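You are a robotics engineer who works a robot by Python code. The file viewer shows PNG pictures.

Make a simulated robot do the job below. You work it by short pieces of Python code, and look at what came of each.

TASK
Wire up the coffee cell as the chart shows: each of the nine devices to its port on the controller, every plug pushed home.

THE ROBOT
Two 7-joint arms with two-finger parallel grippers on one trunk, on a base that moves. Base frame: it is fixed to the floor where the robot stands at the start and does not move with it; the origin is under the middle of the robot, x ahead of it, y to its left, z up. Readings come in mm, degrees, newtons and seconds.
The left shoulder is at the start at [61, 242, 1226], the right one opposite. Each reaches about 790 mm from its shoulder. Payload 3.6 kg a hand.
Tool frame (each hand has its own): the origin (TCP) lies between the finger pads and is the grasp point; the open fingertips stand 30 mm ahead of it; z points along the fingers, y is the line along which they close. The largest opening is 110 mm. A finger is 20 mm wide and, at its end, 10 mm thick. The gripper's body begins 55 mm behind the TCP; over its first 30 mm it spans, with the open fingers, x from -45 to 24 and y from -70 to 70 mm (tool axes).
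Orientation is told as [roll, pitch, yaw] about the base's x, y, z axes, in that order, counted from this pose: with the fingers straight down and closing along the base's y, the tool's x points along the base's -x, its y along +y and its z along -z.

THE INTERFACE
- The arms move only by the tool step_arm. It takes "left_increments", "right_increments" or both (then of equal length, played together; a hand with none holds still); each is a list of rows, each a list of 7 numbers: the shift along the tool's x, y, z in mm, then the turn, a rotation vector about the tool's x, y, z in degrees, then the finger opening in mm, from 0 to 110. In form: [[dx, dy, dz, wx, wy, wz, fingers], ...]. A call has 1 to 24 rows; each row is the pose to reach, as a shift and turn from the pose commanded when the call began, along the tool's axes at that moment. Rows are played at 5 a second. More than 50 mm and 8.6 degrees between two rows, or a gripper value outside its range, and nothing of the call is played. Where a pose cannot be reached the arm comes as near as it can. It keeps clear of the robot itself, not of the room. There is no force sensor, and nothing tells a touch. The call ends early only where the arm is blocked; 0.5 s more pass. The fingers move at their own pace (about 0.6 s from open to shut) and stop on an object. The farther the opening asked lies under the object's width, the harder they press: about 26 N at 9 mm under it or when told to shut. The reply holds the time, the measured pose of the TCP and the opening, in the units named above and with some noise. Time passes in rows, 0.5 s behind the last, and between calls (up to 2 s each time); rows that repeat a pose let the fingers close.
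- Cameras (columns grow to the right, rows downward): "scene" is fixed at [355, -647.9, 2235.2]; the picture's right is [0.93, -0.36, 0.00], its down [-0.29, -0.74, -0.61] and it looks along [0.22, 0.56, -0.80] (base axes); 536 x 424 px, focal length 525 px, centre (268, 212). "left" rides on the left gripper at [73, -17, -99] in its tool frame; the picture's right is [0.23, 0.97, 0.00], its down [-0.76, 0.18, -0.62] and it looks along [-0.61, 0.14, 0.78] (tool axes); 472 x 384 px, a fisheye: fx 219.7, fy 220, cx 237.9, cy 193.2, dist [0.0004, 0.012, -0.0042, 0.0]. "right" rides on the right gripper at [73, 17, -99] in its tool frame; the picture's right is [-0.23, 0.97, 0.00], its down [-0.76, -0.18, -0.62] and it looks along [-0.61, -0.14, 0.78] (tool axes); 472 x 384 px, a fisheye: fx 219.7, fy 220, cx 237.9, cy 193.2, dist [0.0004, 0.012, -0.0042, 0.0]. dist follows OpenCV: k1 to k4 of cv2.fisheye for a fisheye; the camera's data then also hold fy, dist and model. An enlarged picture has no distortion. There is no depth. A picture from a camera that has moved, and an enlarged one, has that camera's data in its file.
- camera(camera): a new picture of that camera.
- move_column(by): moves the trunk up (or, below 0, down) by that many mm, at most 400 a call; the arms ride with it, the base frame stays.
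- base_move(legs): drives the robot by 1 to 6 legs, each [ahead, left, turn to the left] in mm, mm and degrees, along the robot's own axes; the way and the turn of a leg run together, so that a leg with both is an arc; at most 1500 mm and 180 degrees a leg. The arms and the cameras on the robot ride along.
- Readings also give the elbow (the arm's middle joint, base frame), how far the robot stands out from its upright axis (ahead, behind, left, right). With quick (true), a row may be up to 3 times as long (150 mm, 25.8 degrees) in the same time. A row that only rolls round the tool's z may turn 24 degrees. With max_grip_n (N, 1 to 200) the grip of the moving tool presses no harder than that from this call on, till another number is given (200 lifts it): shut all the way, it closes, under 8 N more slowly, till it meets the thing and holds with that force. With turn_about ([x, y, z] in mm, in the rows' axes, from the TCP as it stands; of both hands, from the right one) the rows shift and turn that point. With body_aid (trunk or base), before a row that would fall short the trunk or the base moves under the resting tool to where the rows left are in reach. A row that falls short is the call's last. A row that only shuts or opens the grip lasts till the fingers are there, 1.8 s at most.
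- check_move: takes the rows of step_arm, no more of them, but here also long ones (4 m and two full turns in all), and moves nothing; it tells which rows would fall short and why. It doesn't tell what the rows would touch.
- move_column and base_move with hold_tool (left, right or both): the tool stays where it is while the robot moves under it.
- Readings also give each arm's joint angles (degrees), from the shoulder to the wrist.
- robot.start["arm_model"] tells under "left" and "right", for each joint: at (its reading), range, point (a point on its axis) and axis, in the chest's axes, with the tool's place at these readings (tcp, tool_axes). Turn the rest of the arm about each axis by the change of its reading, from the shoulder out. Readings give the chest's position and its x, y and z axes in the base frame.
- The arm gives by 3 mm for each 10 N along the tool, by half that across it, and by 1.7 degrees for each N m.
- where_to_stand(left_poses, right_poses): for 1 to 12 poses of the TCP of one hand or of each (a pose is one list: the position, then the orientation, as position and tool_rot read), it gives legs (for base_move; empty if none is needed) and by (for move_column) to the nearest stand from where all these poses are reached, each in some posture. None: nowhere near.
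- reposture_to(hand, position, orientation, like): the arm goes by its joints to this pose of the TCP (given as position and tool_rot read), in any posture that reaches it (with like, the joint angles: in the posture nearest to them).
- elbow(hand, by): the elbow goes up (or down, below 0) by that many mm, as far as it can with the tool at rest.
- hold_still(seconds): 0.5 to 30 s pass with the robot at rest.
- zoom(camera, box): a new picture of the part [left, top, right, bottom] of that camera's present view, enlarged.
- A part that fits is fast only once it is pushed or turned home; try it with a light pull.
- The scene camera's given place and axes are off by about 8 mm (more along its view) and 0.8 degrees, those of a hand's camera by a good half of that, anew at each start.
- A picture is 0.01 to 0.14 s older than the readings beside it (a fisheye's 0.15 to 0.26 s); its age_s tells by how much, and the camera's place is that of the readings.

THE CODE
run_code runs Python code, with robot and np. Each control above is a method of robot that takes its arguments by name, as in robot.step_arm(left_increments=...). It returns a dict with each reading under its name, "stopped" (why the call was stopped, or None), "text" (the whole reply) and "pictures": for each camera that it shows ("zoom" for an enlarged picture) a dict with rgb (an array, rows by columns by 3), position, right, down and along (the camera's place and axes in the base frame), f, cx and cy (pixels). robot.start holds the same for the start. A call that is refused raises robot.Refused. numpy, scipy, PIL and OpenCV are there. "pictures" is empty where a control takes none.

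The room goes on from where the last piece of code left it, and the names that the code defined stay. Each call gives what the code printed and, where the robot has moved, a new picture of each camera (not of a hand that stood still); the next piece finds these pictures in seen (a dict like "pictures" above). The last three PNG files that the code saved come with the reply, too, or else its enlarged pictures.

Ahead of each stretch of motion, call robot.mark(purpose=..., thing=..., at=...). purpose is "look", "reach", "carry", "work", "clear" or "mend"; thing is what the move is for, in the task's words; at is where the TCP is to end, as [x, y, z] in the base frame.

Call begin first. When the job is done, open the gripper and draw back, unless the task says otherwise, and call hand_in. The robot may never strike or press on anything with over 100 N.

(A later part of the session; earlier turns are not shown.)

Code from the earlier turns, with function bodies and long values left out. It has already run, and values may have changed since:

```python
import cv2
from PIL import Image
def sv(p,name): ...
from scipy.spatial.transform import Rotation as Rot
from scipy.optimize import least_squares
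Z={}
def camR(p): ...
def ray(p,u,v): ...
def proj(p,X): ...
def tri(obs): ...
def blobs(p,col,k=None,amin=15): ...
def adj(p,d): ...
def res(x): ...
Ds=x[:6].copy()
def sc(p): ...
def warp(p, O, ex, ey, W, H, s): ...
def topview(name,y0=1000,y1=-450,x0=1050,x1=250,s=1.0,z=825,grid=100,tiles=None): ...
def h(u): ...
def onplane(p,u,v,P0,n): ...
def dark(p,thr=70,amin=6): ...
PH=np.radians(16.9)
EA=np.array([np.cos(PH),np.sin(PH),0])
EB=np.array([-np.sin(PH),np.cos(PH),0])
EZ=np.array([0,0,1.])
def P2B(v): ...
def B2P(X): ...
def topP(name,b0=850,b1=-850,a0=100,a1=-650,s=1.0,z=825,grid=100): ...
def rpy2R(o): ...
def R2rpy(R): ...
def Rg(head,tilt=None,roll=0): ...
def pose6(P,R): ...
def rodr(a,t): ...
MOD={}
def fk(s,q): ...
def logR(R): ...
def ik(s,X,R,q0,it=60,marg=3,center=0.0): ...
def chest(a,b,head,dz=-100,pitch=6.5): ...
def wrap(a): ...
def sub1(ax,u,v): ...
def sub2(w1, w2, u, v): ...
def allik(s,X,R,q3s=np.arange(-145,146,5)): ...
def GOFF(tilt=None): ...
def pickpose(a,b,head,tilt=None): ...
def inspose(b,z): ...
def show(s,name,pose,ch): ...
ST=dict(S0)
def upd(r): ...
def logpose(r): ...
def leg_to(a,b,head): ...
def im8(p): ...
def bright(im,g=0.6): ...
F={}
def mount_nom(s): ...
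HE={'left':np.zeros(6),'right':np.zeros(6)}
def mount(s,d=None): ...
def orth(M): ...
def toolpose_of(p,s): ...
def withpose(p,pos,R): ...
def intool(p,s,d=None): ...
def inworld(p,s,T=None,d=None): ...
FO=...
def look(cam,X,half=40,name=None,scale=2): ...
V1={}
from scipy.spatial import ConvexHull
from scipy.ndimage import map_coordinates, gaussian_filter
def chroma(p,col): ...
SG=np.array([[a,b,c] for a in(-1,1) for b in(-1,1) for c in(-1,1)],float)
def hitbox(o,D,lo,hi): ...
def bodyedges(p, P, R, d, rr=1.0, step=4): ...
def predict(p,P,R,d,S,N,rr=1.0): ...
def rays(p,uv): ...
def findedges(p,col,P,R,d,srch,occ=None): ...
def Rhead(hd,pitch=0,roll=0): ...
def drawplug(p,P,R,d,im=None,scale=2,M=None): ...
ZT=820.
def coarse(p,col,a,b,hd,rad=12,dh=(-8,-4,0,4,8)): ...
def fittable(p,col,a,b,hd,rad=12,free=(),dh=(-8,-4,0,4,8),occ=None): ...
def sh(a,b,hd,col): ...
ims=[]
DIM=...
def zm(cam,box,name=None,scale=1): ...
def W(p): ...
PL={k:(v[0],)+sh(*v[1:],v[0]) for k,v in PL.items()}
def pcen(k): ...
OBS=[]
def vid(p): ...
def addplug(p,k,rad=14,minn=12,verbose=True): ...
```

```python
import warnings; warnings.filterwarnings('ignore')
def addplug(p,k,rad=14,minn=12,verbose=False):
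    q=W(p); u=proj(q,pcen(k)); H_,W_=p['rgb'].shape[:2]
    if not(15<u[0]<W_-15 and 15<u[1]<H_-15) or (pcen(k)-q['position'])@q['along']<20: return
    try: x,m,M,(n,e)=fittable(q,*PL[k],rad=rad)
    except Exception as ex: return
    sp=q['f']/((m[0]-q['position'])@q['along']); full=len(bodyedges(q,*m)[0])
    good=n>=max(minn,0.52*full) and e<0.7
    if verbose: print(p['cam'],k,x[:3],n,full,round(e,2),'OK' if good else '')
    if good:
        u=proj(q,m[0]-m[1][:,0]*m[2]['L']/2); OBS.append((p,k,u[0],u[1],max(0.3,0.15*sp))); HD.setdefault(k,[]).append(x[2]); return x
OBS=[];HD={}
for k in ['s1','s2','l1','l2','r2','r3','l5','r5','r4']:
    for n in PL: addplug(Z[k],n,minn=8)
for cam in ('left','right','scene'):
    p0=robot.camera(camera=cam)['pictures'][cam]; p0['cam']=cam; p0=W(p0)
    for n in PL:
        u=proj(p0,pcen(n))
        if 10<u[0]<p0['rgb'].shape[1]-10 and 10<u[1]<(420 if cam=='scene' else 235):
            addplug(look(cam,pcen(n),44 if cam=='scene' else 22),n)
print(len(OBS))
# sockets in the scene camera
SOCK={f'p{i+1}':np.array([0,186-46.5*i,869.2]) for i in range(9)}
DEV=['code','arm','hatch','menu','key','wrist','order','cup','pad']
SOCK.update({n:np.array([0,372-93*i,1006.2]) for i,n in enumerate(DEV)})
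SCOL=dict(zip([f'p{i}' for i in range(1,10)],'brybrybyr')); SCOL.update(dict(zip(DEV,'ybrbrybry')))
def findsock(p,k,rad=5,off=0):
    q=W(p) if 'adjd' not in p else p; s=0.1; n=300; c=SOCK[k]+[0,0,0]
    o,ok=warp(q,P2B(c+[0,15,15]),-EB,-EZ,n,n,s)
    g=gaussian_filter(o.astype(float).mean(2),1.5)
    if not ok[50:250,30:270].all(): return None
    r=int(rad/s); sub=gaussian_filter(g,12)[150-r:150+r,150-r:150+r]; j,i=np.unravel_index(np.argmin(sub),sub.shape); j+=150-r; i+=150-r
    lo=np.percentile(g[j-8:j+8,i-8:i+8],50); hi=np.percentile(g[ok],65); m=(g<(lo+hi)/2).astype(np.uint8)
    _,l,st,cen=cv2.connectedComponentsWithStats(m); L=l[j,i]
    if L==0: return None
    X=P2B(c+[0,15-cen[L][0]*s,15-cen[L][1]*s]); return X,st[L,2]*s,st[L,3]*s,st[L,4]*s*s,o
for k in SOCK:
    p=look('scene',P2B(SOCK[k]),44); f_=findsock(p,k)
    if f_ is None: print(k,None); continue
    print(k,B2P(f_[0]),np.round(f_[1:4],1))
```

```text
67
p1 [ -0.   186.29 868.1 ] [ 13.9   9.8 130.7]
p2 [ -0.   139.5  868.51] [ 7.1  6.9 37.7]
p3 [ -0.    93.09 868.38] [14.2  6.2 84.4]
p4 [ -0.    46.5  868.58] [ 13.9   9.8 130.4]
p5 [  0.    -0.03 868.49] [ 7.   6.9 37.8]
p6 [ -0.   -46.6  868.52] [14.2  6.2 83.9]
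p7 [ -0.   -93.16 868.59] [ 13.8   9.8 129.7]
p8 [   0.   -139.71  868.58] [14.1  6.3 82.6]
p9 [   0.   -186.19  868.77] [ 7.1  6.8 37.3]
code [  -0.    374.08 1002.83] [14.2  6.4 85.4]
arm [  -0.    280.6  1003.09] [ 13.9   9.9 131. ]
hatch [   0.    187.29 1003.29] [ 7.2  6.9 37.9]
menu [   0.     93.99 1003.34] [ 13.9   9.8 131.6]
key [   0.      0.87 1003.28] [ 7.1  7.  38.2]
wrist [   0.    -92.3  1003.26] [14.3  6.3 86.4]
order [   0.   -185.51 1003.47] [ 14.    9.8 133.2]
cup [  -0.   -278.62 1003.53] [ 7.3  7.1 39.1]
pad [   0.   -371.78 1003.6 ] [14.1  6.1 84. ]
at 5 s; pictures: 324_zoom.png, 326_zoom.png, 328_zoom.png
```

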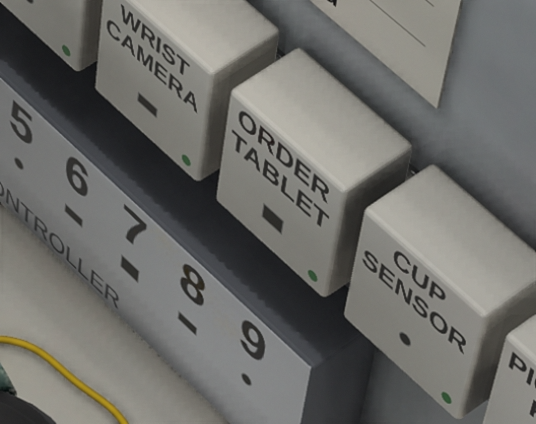

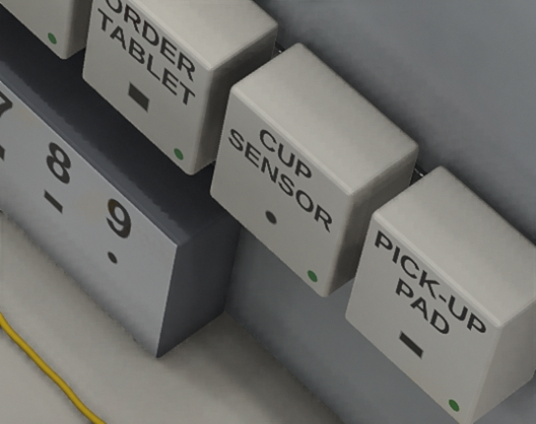

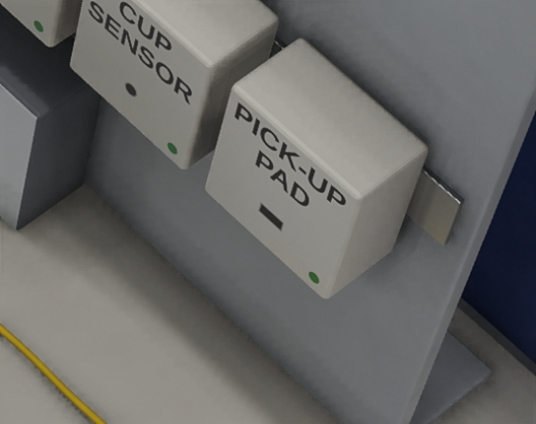

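```python
def addsock(p,k,rad=5,verbose=False):
    q=W(p); X=P2B(SOCK[k]); u=proj(q,X); H_,W_=p['rgb'].shape[:2]
    if not(15<u[0]<W_-15 and 15<u[1]<H_-15) or (X-q['position'])@q['along']<20: return
    f_=findsock(p,k,rad)
    if f_ is None: return
    ew,eh,ea={'b':(13.9,9.8,131),'r':(7.1,6.9,38),'y':(14.2,6.2,85)}[SCOL[k]]
    good=abs(f_[1]-ew)<1.2 and abs(f_[2]-eh)<1.2 and abs(f_[3]/ea-1)<0.2
    if verbose: print(p['cam'],k,B2P(f_[0])-SOCK[k],np.round(f_[1:4],1),'OK' if good else '')
    if good:
        u=proj(q,f_[0]); sp=q['f']/((X-q['position'])@q['along']); OBS.append((p,k,u[0],u[1],max(0.2,0.06*sp))); return f_[0]
for k in SOCK: addsock(look('scene',P2B(SOCK[k]),44),k)
for k in SOCK:
    for z_ in ('r4','r3','l1'): addsock(Z[z_],k,7,True)
for cam,ks in (('left',['p1','p6','p7','p8','p9','key','wrist','order','cup']),('right',['code','arm'])):
    for k in ks: addsock(look(cam,P2B(SOCK[k]),22),k,7,True)
PAN=np.array([0,0,0,869.,46.5,-1,0,1005,93.])  # a0,b0,yaw,zp,pitch,da,db,zd,pitch2
def sockpos(k,pan):
    if k[0]=='p' and k[1].isdigit(): v=np.array([0,(5-int(k[1]))*pan[4],pan[3]])
    else: v=np.array([pan[5],(4-DEV.index(k))*pan[8]+pan[6],pan[7]])
    t=np.radians(pan[2]); return np.array([pan[0]+v[0]*np.cos(t)-v[1]*np.sin(t),pan[1]+v[0]*np.sin(t)+v[1]*np.cos(t),v[2]])
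EXTRA=[]
def ba(verbose=True):
    global Ds,ZT,PAN,VN
    views=sorted({vid(o[0]) for o in OBS if o[0]['cam']!='scene'}); pn=sorted({o[1] for o in OBS if o[1] not in SOCK})
    vi={v:i for i,v in enumerate(views)}; TP={vid(o[0]):toolpose_of(o[0],o[0]['cam']) for o in OBS if o[0]['cam']!='scene'}
    x0=np.r_[HE['left'],HE['right'],Ds,ZT,PAN,9.6,np.zeros(6*len(views)),np.ravel([PTS[k] for k in pn])]; o1=29; o2=o1+6*len(views)
    G={}
    for o in OBS: G.setdefault(vid(o[0]),[]).append(o)
    def rs(x):
        he={'left':x[:6],'right':x[6:12]}; out=[]; PP={k:P2B([*x[o2+2*i:o2+2*i+2],x[18]+DIM[PCOL[k]]['H']/2]) for i,k in enumerate(pn)}
        PP.update({k:P2B(sockpos(k,x[19:28])) for k in SOCK})
        for v,os_ in G.items():
            p=os_[0][0]; s=p['cam']
            if s=='scene': q=adj(p,x[12:18])
            else:
                n=x[o1+6*vi[v]:o1+6*vi[v]+6]; X,R=TP[v]; q=inworld(p,s,(X+n[:3],Rot.from_rotvec(np.radians(n[3:])).as_matrix()@R),he[s])
            c=(np.array([PP[o[1]] for o in os_])-q['position'])@camR(q); A=np.array([[o[0]['f'],o[0]['cx'],o[0]['cy'],o[2],o[3],o[4]] for o in os_])
            out.append(((c[:,:2]/c[:,2:]*A[:,:1]+A[:,1:3]-A[:,3:5])/A[:,5:]).ravel())
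        for s in FO: out.append(np.ravel([(proj(intool(F[k],s,he[s]),[xx/10*x[28],yy,30])-[h(u),h(v)])/2.0 for k,u,v,xx,yy in FO[s]]))
        out+=[x[:6]/[4,4,4,.4,.4,.4],x[6:12]/[4,4,4,.4,.4,.4],x[12:18]/[7,7,7,.6,.6,.6],(x[o1:o2].reshape(-1,6)/[.7,.7,.7,.1,.1,.1]).ravel(),[(x[28]-9.6)/.5]]
        return np.concatenate(out)
    so=least_squares(rs,x0,loss='soft_l1',f_scale=2,x_scale='jac',max_nfev=25); x=so.x; sd=np.sqrt(np.diag(np.linalg.inv(so.jac.T@so.jac)))
    HE['left'],HE['right'],Ds,ZT,PAN=x[:6].copy(),x[6:12].copy(),x[12:18].copy(),x[18],x[19:28].copy()
    for k in SOCK: SOCK[k]=sockpos(k,PAN)
    for i,k in enumerate(pn): PTS[k]=x[o2+2*i:o2+2*i+2]
    VN={v:x[o1+6*i:o1+6*i+6] for v,i in vi.items()}
    if verbose:
        print('cost',so.cost,len(so.fun)); print('HE l',x[:6],sd[:6]); print('HE r',x[6:12],sd[6:12]); print('scene',Ds,sd[12:18]); print('ZT',ZT,sd[18]); print('PAN',PAN,sd[19:28])
    return so
PCOL={k:v[0] for k,v in PL.items()}; PTS={k:B2P(pcen(k))[:2] for k in PL}
so=ba()
for v in VN: print(v,VN[v])
for k in PL:
    if k in HD: PL[k]=(PL[k][0],)+sh(*PTS[k],float(np.median(HD[k])),PL[k][0])
    print(k,np.round(PL[k][1:],1),len(HD.get(k,[])))
```

```text
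right p1 [ 0.    5.37 -3.02] [ 13.8   9.9 131.3] OK
left p1 [ 0.    0.87 -6.14] [ 13.5   9.3 118.1] OK
right p2 [ 0.    5.27 -2.98] [ 7.2  7.  39. ] OK
left p2 [ 0.    0.77 -6.1 ] [ 6.1  6.1 28.5] 
right p3 [-0.    5.29 -3.07] [14.   6.3 84.7] OK
left p3 [-0.    0.5  -6.31] [13.7  5.8 72.6] OK
left code [0.   6.86 2.36] [ 5.3  3.7 10.5] 
left arm [ 0.   -3.66  2.3 ] [ 24.4  24.5 352.5] 
right hatch [-0.    4.93 -3.8 ] [ 7.2  7.1 39.4] OK
left hatch [ 0.   -8.64 -3.7 ] [13.4 13.  91. ] 
right menu [-0.    4.84 -3.95] [ 13.8   9.8 130.8] OK
left menu [0.   0.85 9.  ] [ 30.   15.6 347.6] 
right key [-0.   -8.12  6.72] [ 16.8  20.3 189.4] 
left p1 [ 0.   -2.82 -9.11] [ 13.9   9.9 132.8] OK
left p6 [-0.   -5.69 -9.34] [14.3  6.5 89.5] OK
left p7 [ 0.   -6.18 -9.37] [ 13.9  10.  134.1] OK
left p8 [-0.   -6.6  -9.34] [14.3  6.4 88.9] OK
left p9 [-0.   -7.29 -9.56] [ 7.3  7.2 40.5] OK
left key [ 0.    1.14 -5.88] [ 30.   21.  141.5] 
left wrist [-0.   -7.04 -8.24] [14.3  6.4 89.6] OK
left order [ 0.   -7.99 -8.38] [ 14.   10.1 138.4] OK
right code [ 0.    7.59 -5.15] [14.3  6.4 88.6] OK
cost 248.55541484605223 271
HE l [ 1.79  1.69  1.34  0.04 -0.1   0.08] [0.29 0.3  0.35 0.08 0.08 0.1 ]
HE r [-3.57 -2.09  6.69  0.25 -0.22  0.01] [0.28 0.29 0.35 0.08 0.08 0.1 ]
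scene [ 9.33  7.17 -5.45 -0.48 -0.44 -0.34] [2.04 2.48 2.81 0.03 0.06 0.09]
ZT 815.1325091966527 1.228627324037475
PAN [  -2.86    0.06    0.09  866.39   46.43   -0.69   -0.05 1002.72   92.84] [1.6  0.85 0.09 1.14 0.13 0.15 0.07 0.84 0.25]
('left', np.float64(301.1), np.float64(258.5), np.float64(1330.6)) [-0.61 -0.2   0.65 -0.   -0.01  0.05]
('left', np.float64(314.3), np.float64(258.2), np.float64(1213.3)) [ 2.1  -0.29 -0.4  -0.07 -0.07  0.04]
('left', np.float64(415.7), np.float64(544.9), np.float64(1211.9)) [ 1.8   2.12  0.6  -0.04  0.05 -0.04]
('right', np.float64(260.8), np.float64(-74.4), np.float64(1204.5)) [ 0.51 -1.89 -0.14 -0.19 -0.05 -0.01]
('right', np.float64(265.2), np.float64(-74.3), np.float64(1313.3)) [-3.55 -3.8   0.95  0.03 -0.01 -0.03]
('right', np.float64(462.9), np.float64(209.5), np.float64(1203.0)) [ 1.53  0.36  0.32 -0.1   0.04 -0.03]
R0i [ -46.7  352.1 -115.2] 3
R0o [ -90.7  372.7 -115. ] 2
R1a [-432.8  361.1 -130.6] 3
R1b [-396.1  328.7 -130.6] 5
B1a [-425.5  190.7 -133.8] 4
B1b [-390.6  157.  -133.9] 4
R2a [-173.6  285.7   93.3] 4
R2b [-222.2  279.    84.8] 4
Y1a [-78.3 201.5  15.6] 5
Y1b [-61.7 153.6  15.9] 4
B2a [-298.2 -180.6  -89. ] 4
B2b [-347.1 -179.6  -89.9] 3
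Y2i [ -47.  -389.9  -87.9] 2
Y2o [ -95.7 -391.7  -88.2] 2
B3a [-402.6 -325.   158.8] 4
B3b [-420.7 -370.2  158.5] 4
Y3a [-310.7 -489.6  157.9] 5
Y3b [-328.7 -534.6  157.9] 5
at 5 s; pictures: 382_zoom.png, 384_zoom.png, 386_zoom.png
```

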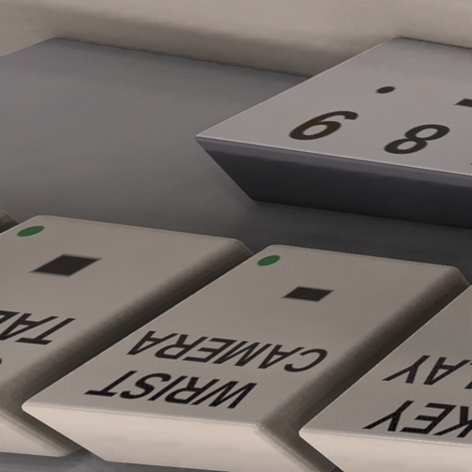

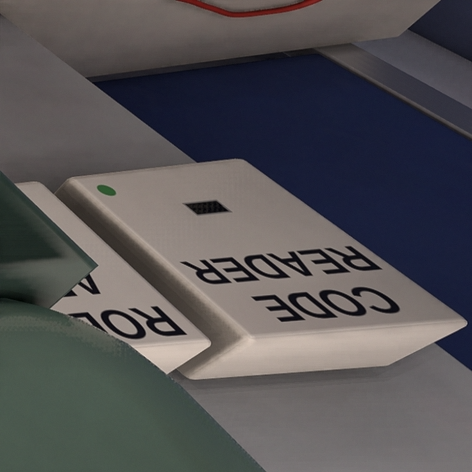

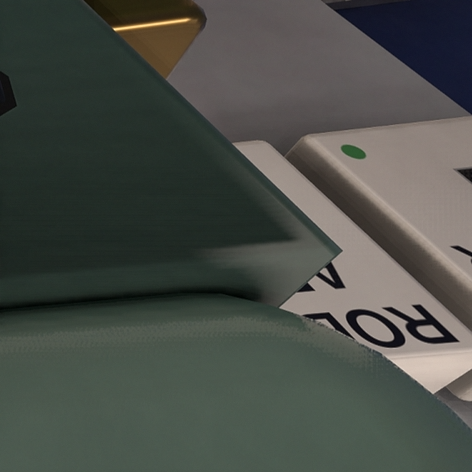

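```python
def resid(thr=2.0):
    out=[]
    for i,o in enumerate(OBS):
        p=o[0]; s=p['cam']
        if s=='scene': q=sc(p)
        else:
            X,R=toolpose_of(p,s); n=VN[vid(p)]; q=inworld(p,s,(X+n[:3],Rot.from_rotvec(np.radians(n[3:])).as_matrix()@R))
        P=P2B(SOCK[o[1]]) if o[1] in SOCK else P2B([*PTS[o[1]],ZT+DIM[PCOL[o[1]]]['H']/2])
        e=proj(q,P)-o[2:4]; sp=q['f']/((P-q['position'])@q['along'])
        if np.abs(e/o[4]).max()>thr: print(i,s,np.round(p['position']),round(p['f']),o[1],e/sp,e/o[4])
        out.append(np.abs(e/o[4]).max())
    return np.array(out)
e_=resid()
Image.fromarray(np.zeros((4,4,3),np.uint8)).save('a.png')
```

```text
20 right [ 265.  -74. 1313.] 215 R1b [1.58 0.03] [3.18 0.07]
21 right [ 265.  -74. 1313.] 215 R2a [-0.9  -1.49] [-1.31 -2.16]
22 right [ 265.  -74. 1313.] 215 R2b [-0.7 -1.5] [-1.06 -2.29]
28 right [ 261.  -74. 1204.] 989 B3a [-0.85 -1.16] [-5.51 -7.49]
29 right [ 261.  -74. 1204.] 989 B3b [0.28 8.33] [ 1.77 53.09]
30 right [ 261.  -74. 1204.] 989 Y3a [0.11 1.16] [0.6  6.51]
31 right [ 261.  -74. 1204.] 989 Y3b [-0.05 -0.67] [-0.27 -3.75]
32 right [ 265.  -74. 1313.] 550 Y1a [-1.12  0.02] [-3.65  0.08]
34 left [ 416.  545. 1212.] 1761 R0i [0.39 0.07] [2.55 0.46]
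37 left [ 416.  545. 1212.] 1409 R1b [-0.43  0.1 ] [-2.75  0.64]
38 left [ 416.  545. 1212.] 1025 B1a [-0.37  0.13] [-2.34  0.85]
39 left [ 416.  545. 1212.] 1034 B1b [ 0.18 -0.33] [ 1.15 -2.15]
42 left [ 416.  545. 1212.] 1761 Y1a [ 0.31 -0.02] [ 2.06 -0.15]
54 right [ 463.  210. 1203.] 1011 B3b [-0.44 -0.09] [-2.8  -0.55]
57 scene [ 355. -648. 2235.] 3199 R0i [0.03 0.43] [0.17 2.36]
58 scene [ 355. -648. 2235.] 3181 R1b [-0.52  0.03] [-3.07  0.16]
63 scene [ 355. -648. 2235.] 3181 B3a [-0.05 -0.4 ] [-0.33 -2.68]
98 left [ 416.  545. 1212.] 668 order [-0.07 -0.19] [-0.72 -2.03]
at 5 s; pictures: none, as the robot has not moved
```

```python
OBS=[o for i,o in enumerate(OBS) if i not in (29,30,20)]
so=ba(); 
for v in VN: print(v[0],VN[v])
e_=resid(2.5)
for k in PL:
    if k in HD: PL[k]=(PL[k][0],)+sh(*PTS[k],float(np.median(HD[k])),PL[k][0])
def chestnow(): return np.array(ST['chest position'],float),orth(np.array(ST['chest axes'],float).T)
chN=chestnow()
for n,pz in [('Y2o',pickpose(-95,-377,-88)),('Y2i',pickpose(-47,-377,-80)),('Y3a',pickpose(-296,-495,158)),('Y3b',pickpose(-313,-541,158)),('B3a',pickpose(-392,-330,159)),('B3b',pickpose(-408,-375,159)),('B2',pickpose(-297,-167,-90)),('R2a',pickpose(-173,273,93)),('R2b',pickpose(-222,266,85))]+[(f'p{b}',inspose(b,866)) for b in (46,-46,-186)]+[(f'd{b}',inspose(b,1003)) for b in (93,-93,-372)]: show('right',n,pz,chN)
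for n,pz in [('R0o',pickpose(-83,385,-110)),('R0i',pickpose(-39,365,-95)),('R1',pickpose(-420,372,-133)),('B1',pickpose(-417,200,-133)),('Y1',pickpose(-90,198,13)),('B2',pickpose(-345,-167,-90))]+[(f'p{b}',inspose(b,866)) for b in (186,46,0)]+[(f'd{b}',inspose(b,1003)) for b in (372,186,0)]: show('left',n,pz,chN)
```

```text
cost 78.67674501913511 265
HE l [1.53 1.86 1.24 0.1  0.02 0.09] [0.29 0.29 0.35 0.07 0.08 0.1 ]
HE r [-3.79 -1.89  6.77  0.33 -0.13 -0.01] [0.27 0.28 0.34 0.07 0.08 0.09]
scene [11.3  11.18 -6.4  -0.56 -0.3  -0.34] [1.79 2.16 2.44 0.03 0.05 0.08]
ZT 815.7183133620275 1.077839667889724
PAN [  -5.19    0.43    0.09  866.27   46.31   -0.34    0.01 1002.26   92.59] [1.28 0.8  0.09 1.   0.11 0.13 0.07 0.75 0.22]
left [-0.73 -0.01  0.47  0.01  0.    0.06]
left [ 1.5  -0.14 -0.36 -0.06 -0.08  0.03]
left [ 1.26  1.58  0.08 -0.01  0.08 -0.04]
right [-0.26 -1.22 -0.61 -0.3   0.03  0.11]
right [-4.27 -2.89  0.31  0.09 -0.08 -0.04]
right [ 0.57  0.58  0.17 -0.02  0.08 -0.05]
36 left [ 416.  545. 1212.] 1034 B1b [ 0.33 -0.41] [ 2.16 -2.65]
Y2o     d= 501 | + q3 -145..20 n28 [  70   40  -55   79  160  142 -124] | - q3 -145..20 n34 [  70   40  -55   79   91 -142  166] 
Y2i     d= 533 | + q3 -145..20 n28 [  72   33  -50   67  161  130 -130] | - q3 -145..20 n34 [  74   34  -55   67   77 -128  145] 
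Y3a     d= 521 | + q3 -145..20 n30 [  64   71  -55   72 -150  148  -39] | - q3 -145..20 n25 [  64   71  -55   72  150 -148  -99] 
Y3b     d= 539 | + q3 -145..20 n32 [  64   73  -55   64 -153  148  -49] | - q3 -145..20 n24 [  64   73  -55   64  147 -148 -109] 
B3a     d= 352 | + q3 -145..20 n36 [  51   83  -55  120 -118  118   16] | - q3 -145..20 n35 [  51   83  -55  120  142 -118  -84] 
B3b     d= 362 | + q3 -145..20 n34 [  48   91  -55  117 -114  114    9] | - q3 -145..20 n34 [  48   91  -55  117  141 -114  -96] 
B2      d= 339 | + q3 -145..-100 n10 [  93   31 -100  123 -162  146  -55] | - q3 -145..-95 n11 [  88   32  -95  123  142 -157 -110] 
R2a     d= 567 | + q3 -125..-55 n15 [  71  -22  -55   51 -153   92  117] | - q3 -125..-55 n15 [ 71 -22 -55  51  82 -92  -9] 
R2b     d= 517 | + q3 -130..-60 n15 [  63  -16  -60   73 -163   97  135] | - q3 -130..-50 n17 [  59  -18  -55   73   73 -101   13] 
p46     d= 530 | + q3 -145..-20 n17 [  72   -4  -50   68  164  111 -169] | - q3 -145..-20 n26 [  75   -2  -55   68   60 -109   86] 
p-46    d= 493 | + q3 -145..-5 n21 [  85   19  -75   81 -163   97 -150] | - q3 -145..-5 n29 [  73   13  -55   81   67 -110   84] 
p-186   d= 467 | + q3 -145..20 n28 [  75   36  -60   90 -163   97 -165] | - q3 -145..20 n34 [  72   35  -55   90   75 -100   73] 
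d93     d= 556 | + q3 -145..-30 n16 [ 104   -6  -75   56 -157  107 -155] | - q3 -145..-30 n24 [  94  -11  -55   56   76 -120   92] 
d-93    d= 483 | + q3 -145..5 n27 [  96   24  -65   85 -162  115 -166] | - q3 -145..5 n31 [  90   20  -55   85   91 -124   91] 
d-372   d= 498 | + q3 -65..20 n13 [  90   54  -55   80 -145  102  168] | - q3 -145..20 n36 [  90   54  -55   80   99 -102   51] 
R0o     d= 588 | + q3 -145..10 n27 [  81   36  -55   37 -134  126   24] | - q3 -105..10 n24 [  81   36  -55   37  135 -126  -67] 
R0i     d= 598 | + q3 -145..20 n29 [  85   29  -55   26 -129  115   39] | - q3 -145..20 n26 [  85   29  -55   26  127 -115  -64] 
R1      d= 312 | + q3 -145..20 n28 [ 43  95 -55 129 -97  88  48] | - q3 -145..20 n28 [ 43  95 -55 129 135 -88 -80] 
B1      d= 262 | + q3 -145..20 n26 [  49   61  -55  140 -121  102   85] | - q3 -145..20 n27 [  49   61  -55  140  123 -102  -31] 
Y1      d= 415 | + q3 -145..0 n20 [  58   25  -50  104  161  124 -161] | - q3 -145..0 n30 [  62   28  -55  104   70 -121  107] 
B2      d= 425 | + q3 -125..-55 n9 [ 36 -18 -55 102 160 127 115] | - q3 -125..-55 n15 [  36  -18  -55  102   70 -127   25] 
p186    d= 475 | + q3 -145..5 n24 [  82   28  -70   87 -162   97 -155] | - q3 -145..5 n31 [  72   24  -55   87   71 -106   80] 
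p46     d= 521 | + q3 -145..-15 n17 [  89    7  -80   72 -161   96 -145] | - q3 -145..-15 n27 [  74    1  -55   72   62 -110   86] 
p0      d= 543 | + q3 -145..-45 n16 [  73   -9  -50   63  163  109 -167] | - q3 -145..-25 n25 [  76   -7  -55   63   57 -107   85] 
d372    d= 479 | + q3 -145..20 n22 [  84   44  -45   86 -161  114  169] | - q3 -145..20 n34 [  89   48  -55   86   97 -107   64] 
d186    d= 478 | + q3 -145..5 n26 [  96   27  -65   86 -160  114 -167] | - q3 -145..5 n31 [  89   24  -55   86   92 -123   89] 
d0      d= 545 | + q3 -145..-25 n18 [ 104   -2  -75   62 -157  108 -155] | - q3 -145..-25 n25 [  93   -7  -55   62   78 -122   93]
at 5 s; pictures: none, as the robot has not moved
```

```python
def handpts(s,w=30):
    sg=1 if s=='left' else -1; L=[]
    for y in (-1,1):
        for xx in (-10,10):
            L+=[('tip',[xx,y*(w/2),30],0),('tip',[xx,y*(w/2+9),28],0),('fing',[xx,y*(w/2+16),0],0),('fing',[xx,y*(w/2+16),-55],0)]
        for xx in (-24,24):
            for z in (-55,-105): L.append(('body',[xx,y*52,z],0))
        for z in (-60,-115): L.append(('box',[-45,y*22,z],0))
    L+=[('flange',[0,0,-115],36),('flange',[0,0,-140],36),('flange',[0,0,-165],36),('wrist',[0,0,-190],46),('cam',[83,-19*sg,-110],22)]
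    return [l[0] for l in L],np.array([l[1] for l in L],float),np.array([l[2] for l in L],float)
def obst():
    a0=PAN[0]
    return {'table':([-480,-762,ZT-30],[160,755,ZT]),'ctrl':([a0,-230,ZT],[a0+50,230,ZT+106]),'devs':([a0-1,-414,975],[a0+50,414,1075]),'board':([a0+46,-445,ZT],[a0+70,445,1500]),'back':([150,-2000,0],[300,2000,2500]),'wall':([-3000,780,0],[300,900,2500])}
def clear_pts(names,X,rad,skip=()):
    Pp=B2P(X); out=[]
    for k,(lo,hi) in obst().items():
        dd=np.maximum(np.array(lo)-Pp,Pp-np.array(hi)); d=np.linalg.norm(np.maximum(dd,0),axis=1)+np.minimum(dd.max(1),0)-rad
        d=np.where([(n,k) in skip or n in skip for n in names],1e4,d); i=np.argmin(d); out.append((round(float(d[i]),1),k,names[i]))
    return sorted(out)
def armpts(s,q,w=30,ch=None):
    ch=chestnow() if ch is None else ch; x_,r_,P_,A_=fk(s,q); n,Hp,rad=handpts(s,w); X=x_+Hp@r_.T; Wc=P_[5]; E=P_[3]
    ex=[Wc+(E-Wc)*t for t in (.12,.3,.5,.75,1)]+[E+(P_[1]-E)*t for t in (.3,.6)]
    return n+['fore']*4+['elbow']+['upper']*2,ch[0]+np.r_[X,ex]@ch[1].T,np.r_[rad,[46,44,44,46,52,50,50]]
def armclear(s,q,w=30,skip=()): return clear_pts(*armpts(s,q,w),skip=skip)
def otherdist(s,q,w=30):
    o='left' if s=='right' else 'right'; _,A,ra=armpts(s,q,w); _,B,rb=armpts(o,ST[o+'_joint angles'],ST[o+'_width'])
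    return round(float((np.linalg.norm(A[:,None]-B[None],axis=2)-ra[:,None]-rb[None]).min()))
def tcpof(s,q):
    ch=chestnow(); x_,r_,_,_=fk(s,q); return ch[0]+ch[1]@x_,ch[1]@r_
def sols(s,X,R,sg=-1):
    ch=chestnow(); return np.array([q for q in allik(s,(X-ch[0])@ch[1],ch[1].T@R) if q[5]*sg>0])
def simrepo(s,q1,n=12,w=110):
    q0=np.array(ST[s+'_joint angles'])
    for t in np.linspace(0,1,n):
        q=q0+(q1-q0)*t; X,R=tcpof(s,q); print(round(t,2),B2P(X).round(),(R[:,2]@np.array([EA,EB,EZ]).T),armclear(s,q,w)[0],otherdist(s,q,w))
Xr,Rr=P2B([-200,-340,1000]),Rg(-60)
ss=sols('right',Xr,Rr); print(ss[::3].round())
q1=ss[np.argmin(abs(ss[:,2]+60))]; simrepo('right',q1)
```

```text
[[ 155.   54. -145.  121.  112.  -97.  147.]
 [ 144.   60. -130.  121.  113. -110.  151.]
 [ 132.   64. -115.  121.  115. -120.  155.]
 [ 119.   65. -100.  121.  118. -130.  158.]
 [ 106.   66.  -85.  121.  121. -139.  163.]
 [  94.   65.  -70.  121.  126. -151.  169.]
 [  60.  -20.   25.  121.    3. -154.   63.]
 [ -25.  126.   35.  121.  112.  -97.  146.]
 [ -36.  120.   50.  121.  113. -110.  151.]
 [ -48.  116.   65.  121.  115. -120.  155.]
 [ -61.  115.   80.  121.  118. -130.  158.]]
0.0 [-348.  -56. 1105.] [ 0.  0. -1.] (259.5, 'table', 'tip') 228
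0.09 [-372.  -11. 1114.] [-0.21  0.33 -0.92] (253.7, 'table', 'tip') 191
0.18 [-388.   33. 1154.] [-0.37  0.64 -0.67] (289.7, 'table', 'upper') 154
0.27 [-373.   60. 1215.] [-0.37  0.88 -0.3 ] (283.1, 'table', 'upper') 139
0.36 [-319.   62. 1273.] [-0.15  0.99  0.06] (250.9, 'board', 'cam') 154
0.45 [-237.   34. 1299.] [0.23 0.94 0.27] (197.9, 'board', 'cam') 189
0.55 [-153.  -19. 1279.] [0.62 0.75 0.23] (147.3, 'board', 'tip') 246
0.64 [ -97.  -88. 1218.] [ 0.87  0.49 -0.03] (81.7, 'board', 'tip') 312
0.73 [ -84. -161. 1138.] [ 0.9   0.21 -0.37] (57.5, 'devs', 'tip') 370
0.82 [-111. -230. 1066.] [ 0.74 -0.05 -0.67] (58.9, 'devs', 'tip') 397
0.91 [-157. -290. 1020.] [ 0.48 -0.27 -0.84] (89.0, 'devs', 'tip') 417
1.0 [-200. -340. 1000.] [ 0.25 -0.43 -0.87] (126.9, 'devs', 'tip') 445
at 5 s; pictures: none, as the robot has not moved
```

```python
for P_,hd in (([-255,-345,1020],-30),([-255,-345,1020],-45),([-255,-400,1000],-40)):
    Xr,Rr=P2B(P_),Rg(hd)
    ss=sols('right',Xr,Rr); ss=ss[ss[:,2]<0]; print(P_,hd); print(ss[::3].round())
Xr,Rr=P2B([-255,-345,1000]),Rg(-30)
ss=sols('right',Xr,Rr); q1=ss[np.argmin(abs(ss[:,2]+70))]; print(q1); simrepo('right',q1)
```

```text
[-255, -345, 1020] -30
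[[ 169.   79. -145.  137.  108. -105.  116.]
 [ 156.   82. -130.  137.  110. -110.  118.]
 [ 142.   83. -115.  137.  111. -113.  119.]
 [ 128.   83. -100.  137.  112. -116.  120.]
 [ 113.   83.  -85.  137.  112. -118.  121.]
 [  99.   83.  -70.  137.  113. -121.  121.]
 [  85.   82.  -55.  137.  114. -124.  123.]
 [  71.   80.  -40.  137.  116. -129.  124.]
 [  58.   76.  -25.  137.  120. -137.  128.]
 [  10.  141.   -5.  137.   99.  -50.  104.]]
[-255, -345, 1020] -45
[[ 166.   71. -145.  135.  112. -107.  136.]
 [ 154.   75. -130.  135.  114. -116.  139.]
 [ 140.   77. -115.  135.  116. -122.  141.]
 [ 126.   78. -100.  135.  118. -127.  143.]
 [ 113.   78.  -85.  135.  120. -132.  145.]
 [  99.   77.  -70.  135.  123. -137.  148.]
 [  85.   76.  -55.  135.  126. -144.  152.]
 [  72.   72.  -40.  135.  134. -156.  160.]]
[-255, -400, 1000] -40
[[ 168.   88. -145.  133.  105. -113.  119.]
 [ 153.   89. -130.  133.  106. -114.  119.]
 [ 138.   89. -115.  133.  106. -115.  119.]
 [ 123.   89. -100.  133.  106. -115.  119.]
 [ 108.   89.  -85.  133.  106. -115.  119.]
 [  93.   89.  -70.  133.  106. -116.  120.]
 [  79.   89.  -55.  133.  106. -116.  120.]
 [  64.   88.  -40.  133.  106. -117.  120.]
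 [  49.   88.  -25.  133.  107. -118.  120.]
 [   6.  146.  -15.  133.   94.  -42.  108.]
 [  32.   82.   -5.  133.  109. -127.  123.]]
[  94.54   83.87  -70.    138.18  107.65 -116.71  120.21]
0.0 [-348.  -56. 1105.] [ 0.  0. -1.] (259.5, 'table', 'tip') 228
0.09 [-373.  -26. 1109.] [-0.2   0.29 -0.94] (249.8, 'table', 'tip') 207
0.18 [-393.    4. 1137.] [-0.36  0.58 -0.73] (278.0, 'table', 'tip') 184
0.27 [-391.   25. 1185.] [-0.39  0.82 -0.42] (281.5, 'table', 'upper') 168
0.36 [-360.   28. 1237.] [-0.26  0.96 -0.08] (275.0, 'table', 'upper') 178
0.45 [-302.    9. 1272.] [0.03 0.98 0.17] (244.9, 'board', 'cam') 203
0.55 [-232.  -33. 1274.] [0.4  0.88 0.25] (217.8, 'board', 'cam') 243
0.64 [-173.  -93. 1239.] [0.72 0.68 0.14] (165.8, 'board', 'tip') 297
0.73 [-144. -161. 1176.] [ 0.89  0.43 -0.12] (130.4, 'board', 'tip') 359
0.82 [-152. -230. 1103.] [ 0.88  0.17 -0.44] (106.7, 'devs', 'tip') 417
0.91 [-194. -292. 1040.] [ 0.7  -0.06 -0.71] (151.2, 'devs', 'tip') 464
1.0 [-255. -345. 1000.] [ 0.43 -0.25 -0.87] (153.4, 'table', 'tip') 490
at 5 s; pictures: none, as the robot has not moved
```

```python
fl=lambda v:[round(float(a),2) for a in v]
CMD={}; GR={'left':110.,'right':110.}
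def state(s):
    X=np.array(ST[s+'_position']); R=rpy2R(ST[s+'_tool_rot']); t=f"{s} t={ST['time_s']} P={B2P(X)} w={ST[s+'_width']} q={np.round(ST[s+'_joint angles']).astype(int)} chest z {ST['chest position'][2]}"
    if s in CMD: t+=f" err(panel)={B2P(X)-B2P(CMD[s][0])} rot={np.degrees(logR(R@CMD[s][1].T))}"
    print(t)
robot.mark(purpose='reach',thing='yellow lead, first plug',at=fl(P2B([-95,-363,848])))
r=upd(robot.reposture_to(hand='right',position=fl(Xr),orientation=fl(R2rpy(Rr)),like=fl(q1))); CMD['right']=(Xr,Rr); print(r['text']); state('right')
```

```text
time_s: 10.2
left_position: [479.1, 582.2, 1111.5]
left_tool_rot: [0.2, 1.7, 17.1]
left_width: 109.8
left_joint angles: [169.9, 55.2, -132.6, 120.3, 164.1, -110.2, 86.8]
left_elbow: [232.5, 726.0, 1284.6]
right_position: [710.5, -36.6, 999.5]
right_tool_rot: [0.0, -30.2, -12.9]
right_width: 109.9
right_joint angles: [97.7, 84.4, -72.6, 138.3, 107.9, -116.3, 119.6]
right_elbow: [497.3, -273.7, 1120.1]
trunk travel left (down, up): [-232.0, 531.0]
robot x, y, heading: [190.9, 204.8, 16.9]
stands out: [480.0, 307.0, 562.0, 616.0]
chest position: [264.6, 227.4, 1116.5]
chest axes: [[0.9338, 0.2838, -0.2181], [-0.2908, 0.9568, 0.0001], [0.2087, 0.0634, 0.9759]]
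right t=10.2 P=[-255.42 -345.38  999.5 ] w=109.9 q=[  98   84  -73  138  108 -116  120] chest z 1116.5 err(panel)=[-0.42 -0.38 -0.5 ] rot=[-0.04 -0.19  0.2 ]
at 10 s; pictures: scene, right
```

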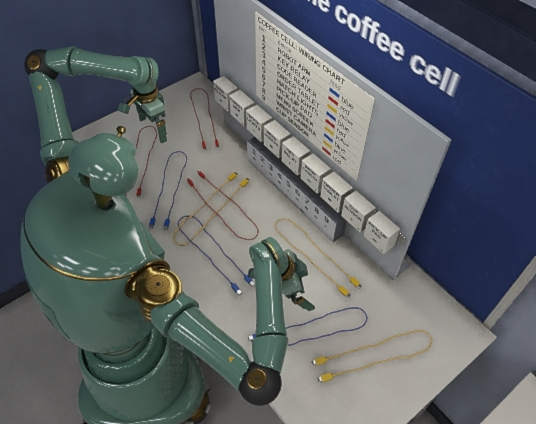

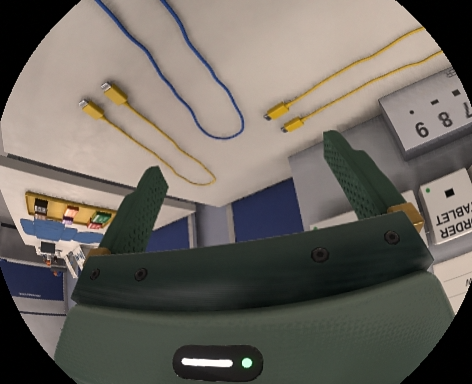

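```python
for n in ['Y2i','Y2o','Y3a','Y3b']: addplug(look('right',pcen(n),24),n,verbose=True)
for k in ['p8','p9','order']: addsock(look('right',P2B(SOCK[k]),22),k,7,True)
so=ba()
def refreshPL(keys=None):
    for k in (keys or PL):
        if k in HD and k in PTS: PL[k]=(PL[k][0],)+sh(*PTS[k],float(np.median(HD[k][-3:])),PL[k][0])
refreshPL(); print(PL['Y2o'],PL['Y2i'])
from scipy.ndimage import gaussian_filter1d
def v2pose(v): return P2B(v[:3]),Rg(v[3],v[4],v[5])
CV={'right':np.array([-255,-345,1000,-30,30,0.])}
def plan(s,wps,vmax=42,wmax=7.8,smooth=0.5,acc=2.0,slow_end=0):
    P=np.array([np.r_[CV[s],GR[s]]]+[np.array(w,float) for w in wps])
    seg=np.array([max(np.linalg.norm(d[:3])/vmax,np.linalg.norm(d[3:6])/wmax,abs(d[6])/40,1e-3) for d in np.diff(P,axis=0)]); S=np.r_[0,np.cumsum(seg)]
    n=max(int(S[-1]*40),20); u=np.linspace(0,S[-1],n); Q=np.stack([np.interp(u,S,P[:,i]) for i in range(7)],1)
    if len(P)>2 and smooth>0:
        E=np.r_[2*Q[0]-Q[:0:-1],Q,2*Q[-1]-Q[-2::-1]]; Q=gaussian_filter1d(E,smooth*n/S[-1],axis=0)[n-1:2*n-1]
    D=S[-1]; ta=min(acc,np.sqrt(acc*D)); T=D+acc if D>=acc else 2*ta; N=max(int(np.ceil(T-0.05)),1)
    t=np.arange(1,N+1)*T/N; vp=ta/acc
    sf=np.where(t<ta,.5*t**2/acc,np.where(t<T-ta,.5*ta**2/acc+vp*(t-ta),D-.5*(T-t)**2/acc))
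    out=np.stack([np.interp(sf,u,Q[:,i]) for i in range(7)],1); out[-1]=P[-1]; return out
def torows(v0,V):
    X0,R0=v2pose(v0); rows=[]
    for v in V:
        X,R=v2pose(v); rows.append([round(float(a),3) for a in np.r_[(X-X0)@R0,np.degrees(Rot.from_matrix(R0.T@R).as_rotvec()),np.clip(v[6],0,110)]])
    return rows
def dry(s,V,skip=(),verbose=True,q0=None):
    ch=chestnow(); q=np.array(ST[s+'_joint angles']) if q0 is None else q0; worst={}; mm=999; od=999; em=0
    for i,v in enumerate(V):
        X,R=v2pose(v); q,e=ik(s,(X-ch[0])@ch[1],ch[1].T@R,q,marg=1); em=max(em,e)
        n,Pp,rad=armpts(s,q,max(v[6],12)); n2,Hp,r2=handpts(s,max(v[6],12)); Pp[:len(Hp)]=X+Hp@R.T
        for c in clear_pts(n,Pp,rad,skip):
            if c[0]<worst.get(c[1],(1e9,))[0]: worst[c[1]]=(c[0],c[2],i)
        od=min(od,otherdist(s,q,30)); mg=np.minimum(q-MOD[s]['rng'][:,0],MOD[s]['rng'][:,1]-q); mm=min(mm,mg.min())
    if verbose: print('rows',len(V),'ikerr',round(em,1),'margin',round(mm),'qend',q.round().astype(int),'other',od,{k:v for k,v in worst.items() if v[0]<60})
    return q
def chk(s,V):
    idx=np.unique(np.linspace(0,len(V)-1,min(len(V),24)).round().astype(int))
    r=robot.check_move(**{s+'_increments':torows(CV[s],V[idx])}); return r
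def play(s,V,quiet=False,**kw):
    nch=int(np.ceil(len(V)/24)); 
    for part in np.array_split(V,nch):
        r=upd(robot.step_arm(**{s+'_increments':torows(CV[s],part)},**kw)); CV[s]=part[-1][:6].copy(); GR[s]=float(part[-1][6]); CMD[s]=v2pose(CV[s])
        if r['stopped']: print('STOPPED',r['stopped'],r['text']); break
    if not quiet: state(s)
    extra=[l for l in r['text'].split('\n') if not l.split(':')[0] in ST]
    if extra: print(extra)
    return r
def graspv(k,hd=None,dz=0,w=None,back=0,roll=0,tilt=30):
    c,a,b,h0=PL[k]; hd=h0 if hd is None else hd; d=DIM[c]; t=np.radians(tilt)
    fw=30*np.sin(t)+10*np.cos(t)+4.3; dn=30*np.cos(t)+10*np.sin(t)
    m=16; ca,cb=a-m*np.cos(np.radians(h0)),b-m*np.sin(np.radians(h0)); off=fw-m+back
    return np.array([ca-off*np.cos(np.radians(hd)),cb-off*np.sin(np.radians(hd)),ZT+dn+1.3+dz,hd,tilt,roll,d['W']+14 if w is None else w])
V=plan('right',[graspv('Y2o',hd=-85,dz=40)]); dry('right',V); print(chk('right',V)['text'])
V2=plan('right',[graspv('Y2o',hd=-85,dz=40),graspv('Y2o',hd=-86)]); dry('right',V2); print(chk('right',V2)['text'])
Image.fromarray(np.zeros((4,4,3),np.uint8)).save('a.png')
```

```text
right Y2i [ -51.2  -389.76  -87.54] 92 108 0.94 
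right Y2o [ -99.33 -391.37  -87.71] 102 120 1.2 
right Y3a [-313.38 -489.67  158.05] 90 127 0.81 
right Y3b [-331.71 -535.18  158.01] 78 108 0.55 OK
right p8 [ 0.    0.54 -2.71] [13.8  6.3 83.8] OK
right p9 [ 0.    0.42 -2.51] [ 7.1  7.1 37.4] OK
right order [-0.    1.06 -1.93] [ 13.4   9.4 123.2] OK
cost 72.16900306702516 279
HE l [1.36 1.92 1.2  0.12 0.08 0.1 ] [0.28 0.28 0.34 0.07 0.08 0.08]
HE r [-3.82 -1.96  6.62  0.27 -0.1   0.02] [0.25 0.26 0.33 0.07 0.07 0.08]
scene [13.27 14.65 -8.75 -0.59 -0.21 -0.34] [1.55 1.38 1.69 0.03 0.05 0.07]
ZT 816.9555955600345 0.7086197714815824
PAN [  -7.12    0.54    0.09  867.     46.16   -0.1     0.02 1002.54   92.3 ] [0.83 0.6  0.07 0.67 0.07 0.12 0.07 0.55 0.14]
('y', np.float64(-99.87024321713203), np.float64(-389.19672969425545), -88.22227808994919) ('y', np.float64(-51.55059669019735), np.float64(-387.4958060074681), -87.9387268829037)
rows 10 ikerr 0.1 margin 7 qend [  93   48  -86   84  104 -128  165] other 472 {'table': (41.3, 'tip', 9), 'devs': (44.3, 'body', 9)}
every row is in reach
rows 10 ikerr 0.2 margin 7 qend [  88   46  -86   82   98 -122  164] other 472 {'table': (1.3, 'tip', 9), 'devs': (45.9, 'body', 8)}
every row is in reach
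at 10 s; pictures: scene
```

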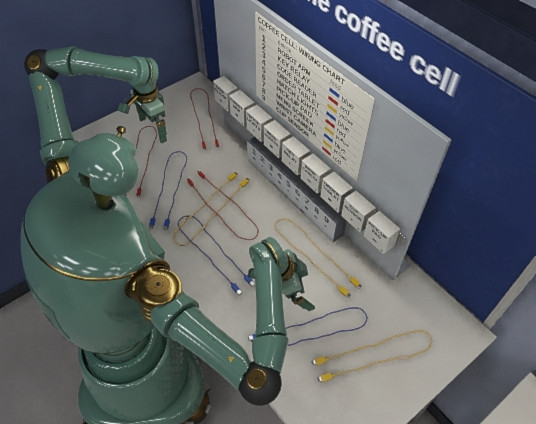

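```python
V=plan('right',[graspv('Y2o',hd=-86,dz=40)])
r=play('right',V)
p=look('right',pcen('Y2o'),30); q=W(p)
x,m,M,e=fittable(q,*PL['Y2o'],free='LWH'); print(x,e); im=drawplug(q,*m,M=M); Image.fromarray(im).save('a.png')
p2=look('right',pcen('Y2i'),30); q2=W(p2)
x,m,M,e=fittable(q2,*PL['Y2i'],free='LWH'); print(x,e); im=drawplug(q2,*m,M=M); Image.fromarray(im).save('b.png')
print(B2P(toolpose_of(p,'right')[0])-CV['right'][:3])
```

```text
right t=12.9 P=[-102.27 -361.08  889.6 ] w=29.9 q=[  89   47  -81   83  103 -131  167] chest z 1121.6 err(panel)=[-1.07  0.19  0.36] rot=[-0.06  0.16 -0.2 ]
[-100.45 -393.06  -88.07  816.96   30.32   16.94    9.74] (166, 0.6091211165107491)
[ -51.32 -391.62  -87.84  816.96   30.52   17.1     9.58] (155, 0.20221125409665977)
[ 0.93 -1.06  0.1 ]
at 13 s; pictures: scene, right, a.png, b.png
```

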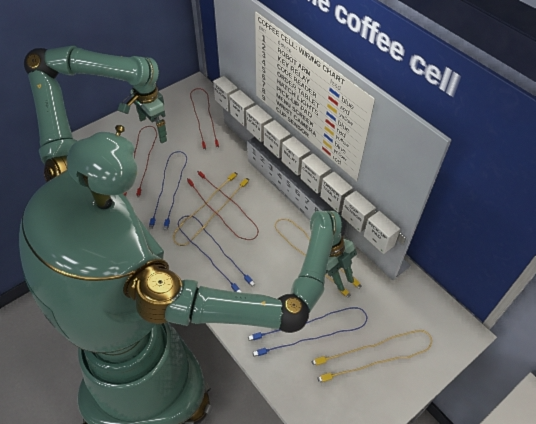

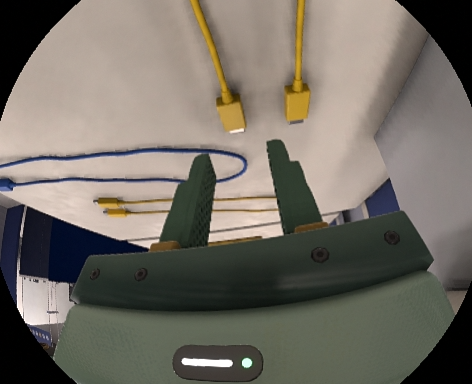

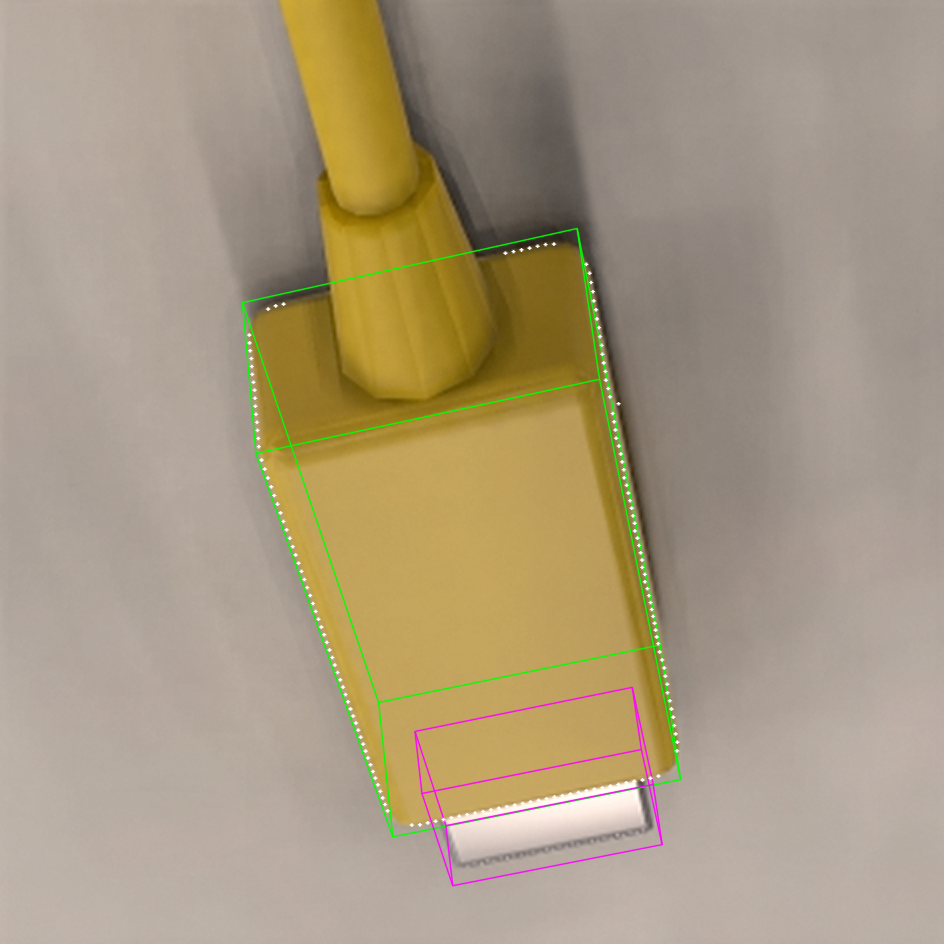

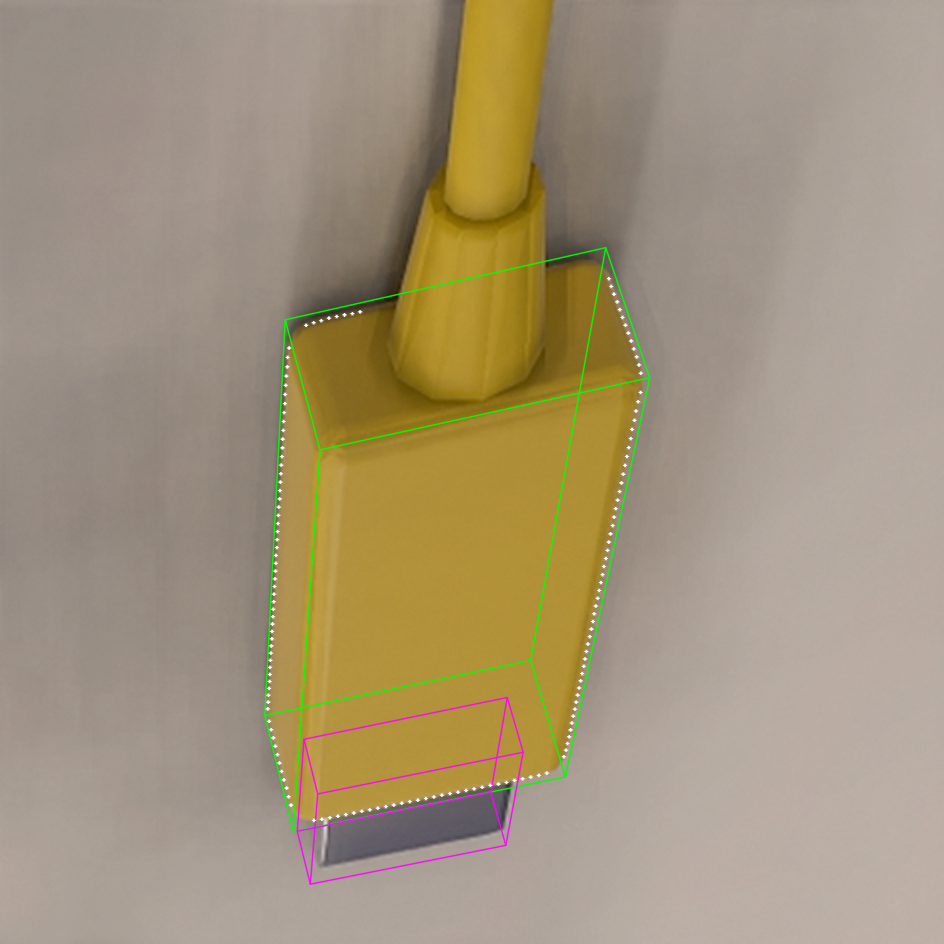

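```python
DIM['y'].update(L=30.2,W=17,H=9.8,n=8,nw=12.5,nh=4.5)
VP={}
_tp=toolpose_of
def toolpose_of(p,s):
    k=(s,)+tuple(np.round(p['position'],1))
    return VP[k] if k in VP else _tp(p,s)
def fuse(s,usecmd=True):
    p=robot.camera(camera=s)['pictures'][s]; X,R=_tp(p,s); L=[(X,R),(np.array(ST[s+'_position']),rpy2R(ST[s+'_tool_rot']))]
    if usecmd: L+=[CMD[s]]
    T=(np.mean([l[0] for l in L],0),orth(np.mean([l[1] for l in L],0))); VP[(s,)+tuple(np.round(p['position'],1))]=T
    return T
fuse('right')
def addplug(p,k,rad=14,minn=12,verbose=False,emax=0.8):
    q=W(p); u=proj(q,pcen(k)); H_,W_=p['rgb'].shape[:2]
    if not(15<u[0]<W_-15 and 15<u[1]<H_-15) or (pcen(k)-q['position'])@q['along']<20: return
    try: x,m,M,(n,e)=fittable(q,*PL[k],rad=rad)
    except Exception as ex: return
    sp=q['f']/((m[0]-q['position'])@q['along']); full=len(bodyedges(q,*m)[0])
    good=n>=max(minn,0.52*full) and e<max(emax,0.16*sp)
    if verbose: print(p['cam'],k,x[:3],n,full,round(e,2),'OK' if good else '')
    if good:
        u=proj(q,m[0]-m[1][:,0]*m[2]['L']/2); OBS.append((p,k,u[0],u[1],max(0.3,0.15*sp))); HD.setdefault(k,[]).append(x[2]); return x
for n,pp in (('Y2o',p),('Y2i',p2)): addplug(pp,n,verbose=True)
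for n in ['Y3a','Y3b']: addplug(look('right',pcen(n),24),n,verbose=True)
so=ba(); refreshPL(); print(PL['Y2o'],VN[vid(p)])
F['r_c']=zm('right',[185,125,305,225],'a.png',2)
q=intool(F['r_c'],'right'); im=cv2.resize(bright(im8(F['r_c'])),None,fx=2,fy=2)
for xx in (9.6,-9.6):
    for yy in (15,-15): u=(proj(q,[xx,yy,30])+.5)*2-.5; cv2.circle(im,tuple(u.round().astype(int)),3,(255,0,0),-1)
Image.fromarray(im).save('a.png')
```

```text
right Y2o [-101.36 -392.18  -88.03] 166 193 0.66 OK
right Y2i [ -52.29 -390.56  -87.94] 154 182 0.3 OK
right Y3a [-319.19 -491.35  158.34] 104 118 0.37 OK
right Y3b [-337.47 -536.82  158.13] 91 103 0.18 OK
cost 69.64097662883091 293
HE l [1.33 1.92 1.12 0.13 0.11 0.11] [0.29 0.27 0.34 0.07 0.08 0.08]
HE r [-3.76 -1.99  6.29  0.26 -0.05  0.  ] [0.25 0.24 0.33 0.06 0.07 0.07]
scene [ 15.79  17.5  -11.65  -0.6   -0.12  -0.31] [1.48 1.11 1.38 0.03 0.04 0.06]
ZT 818.5487602142857 0.5734106780215565
PAN [  -9.03    0.44    0.11  868.2    46.      0.09   -0.02 1003.25   91.99] [0.62 0.52 0.06 0.57 0.05 0.11 0.07 0.49 0.1 ]
('y', np.float64(-101.3622564501128), np.float64(-388.6159132190416), -88.11177171919829) [-0.4   0.7  -0.84  0.04 -0.01 -0.06]
at 13 s; pictures: a.png
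```

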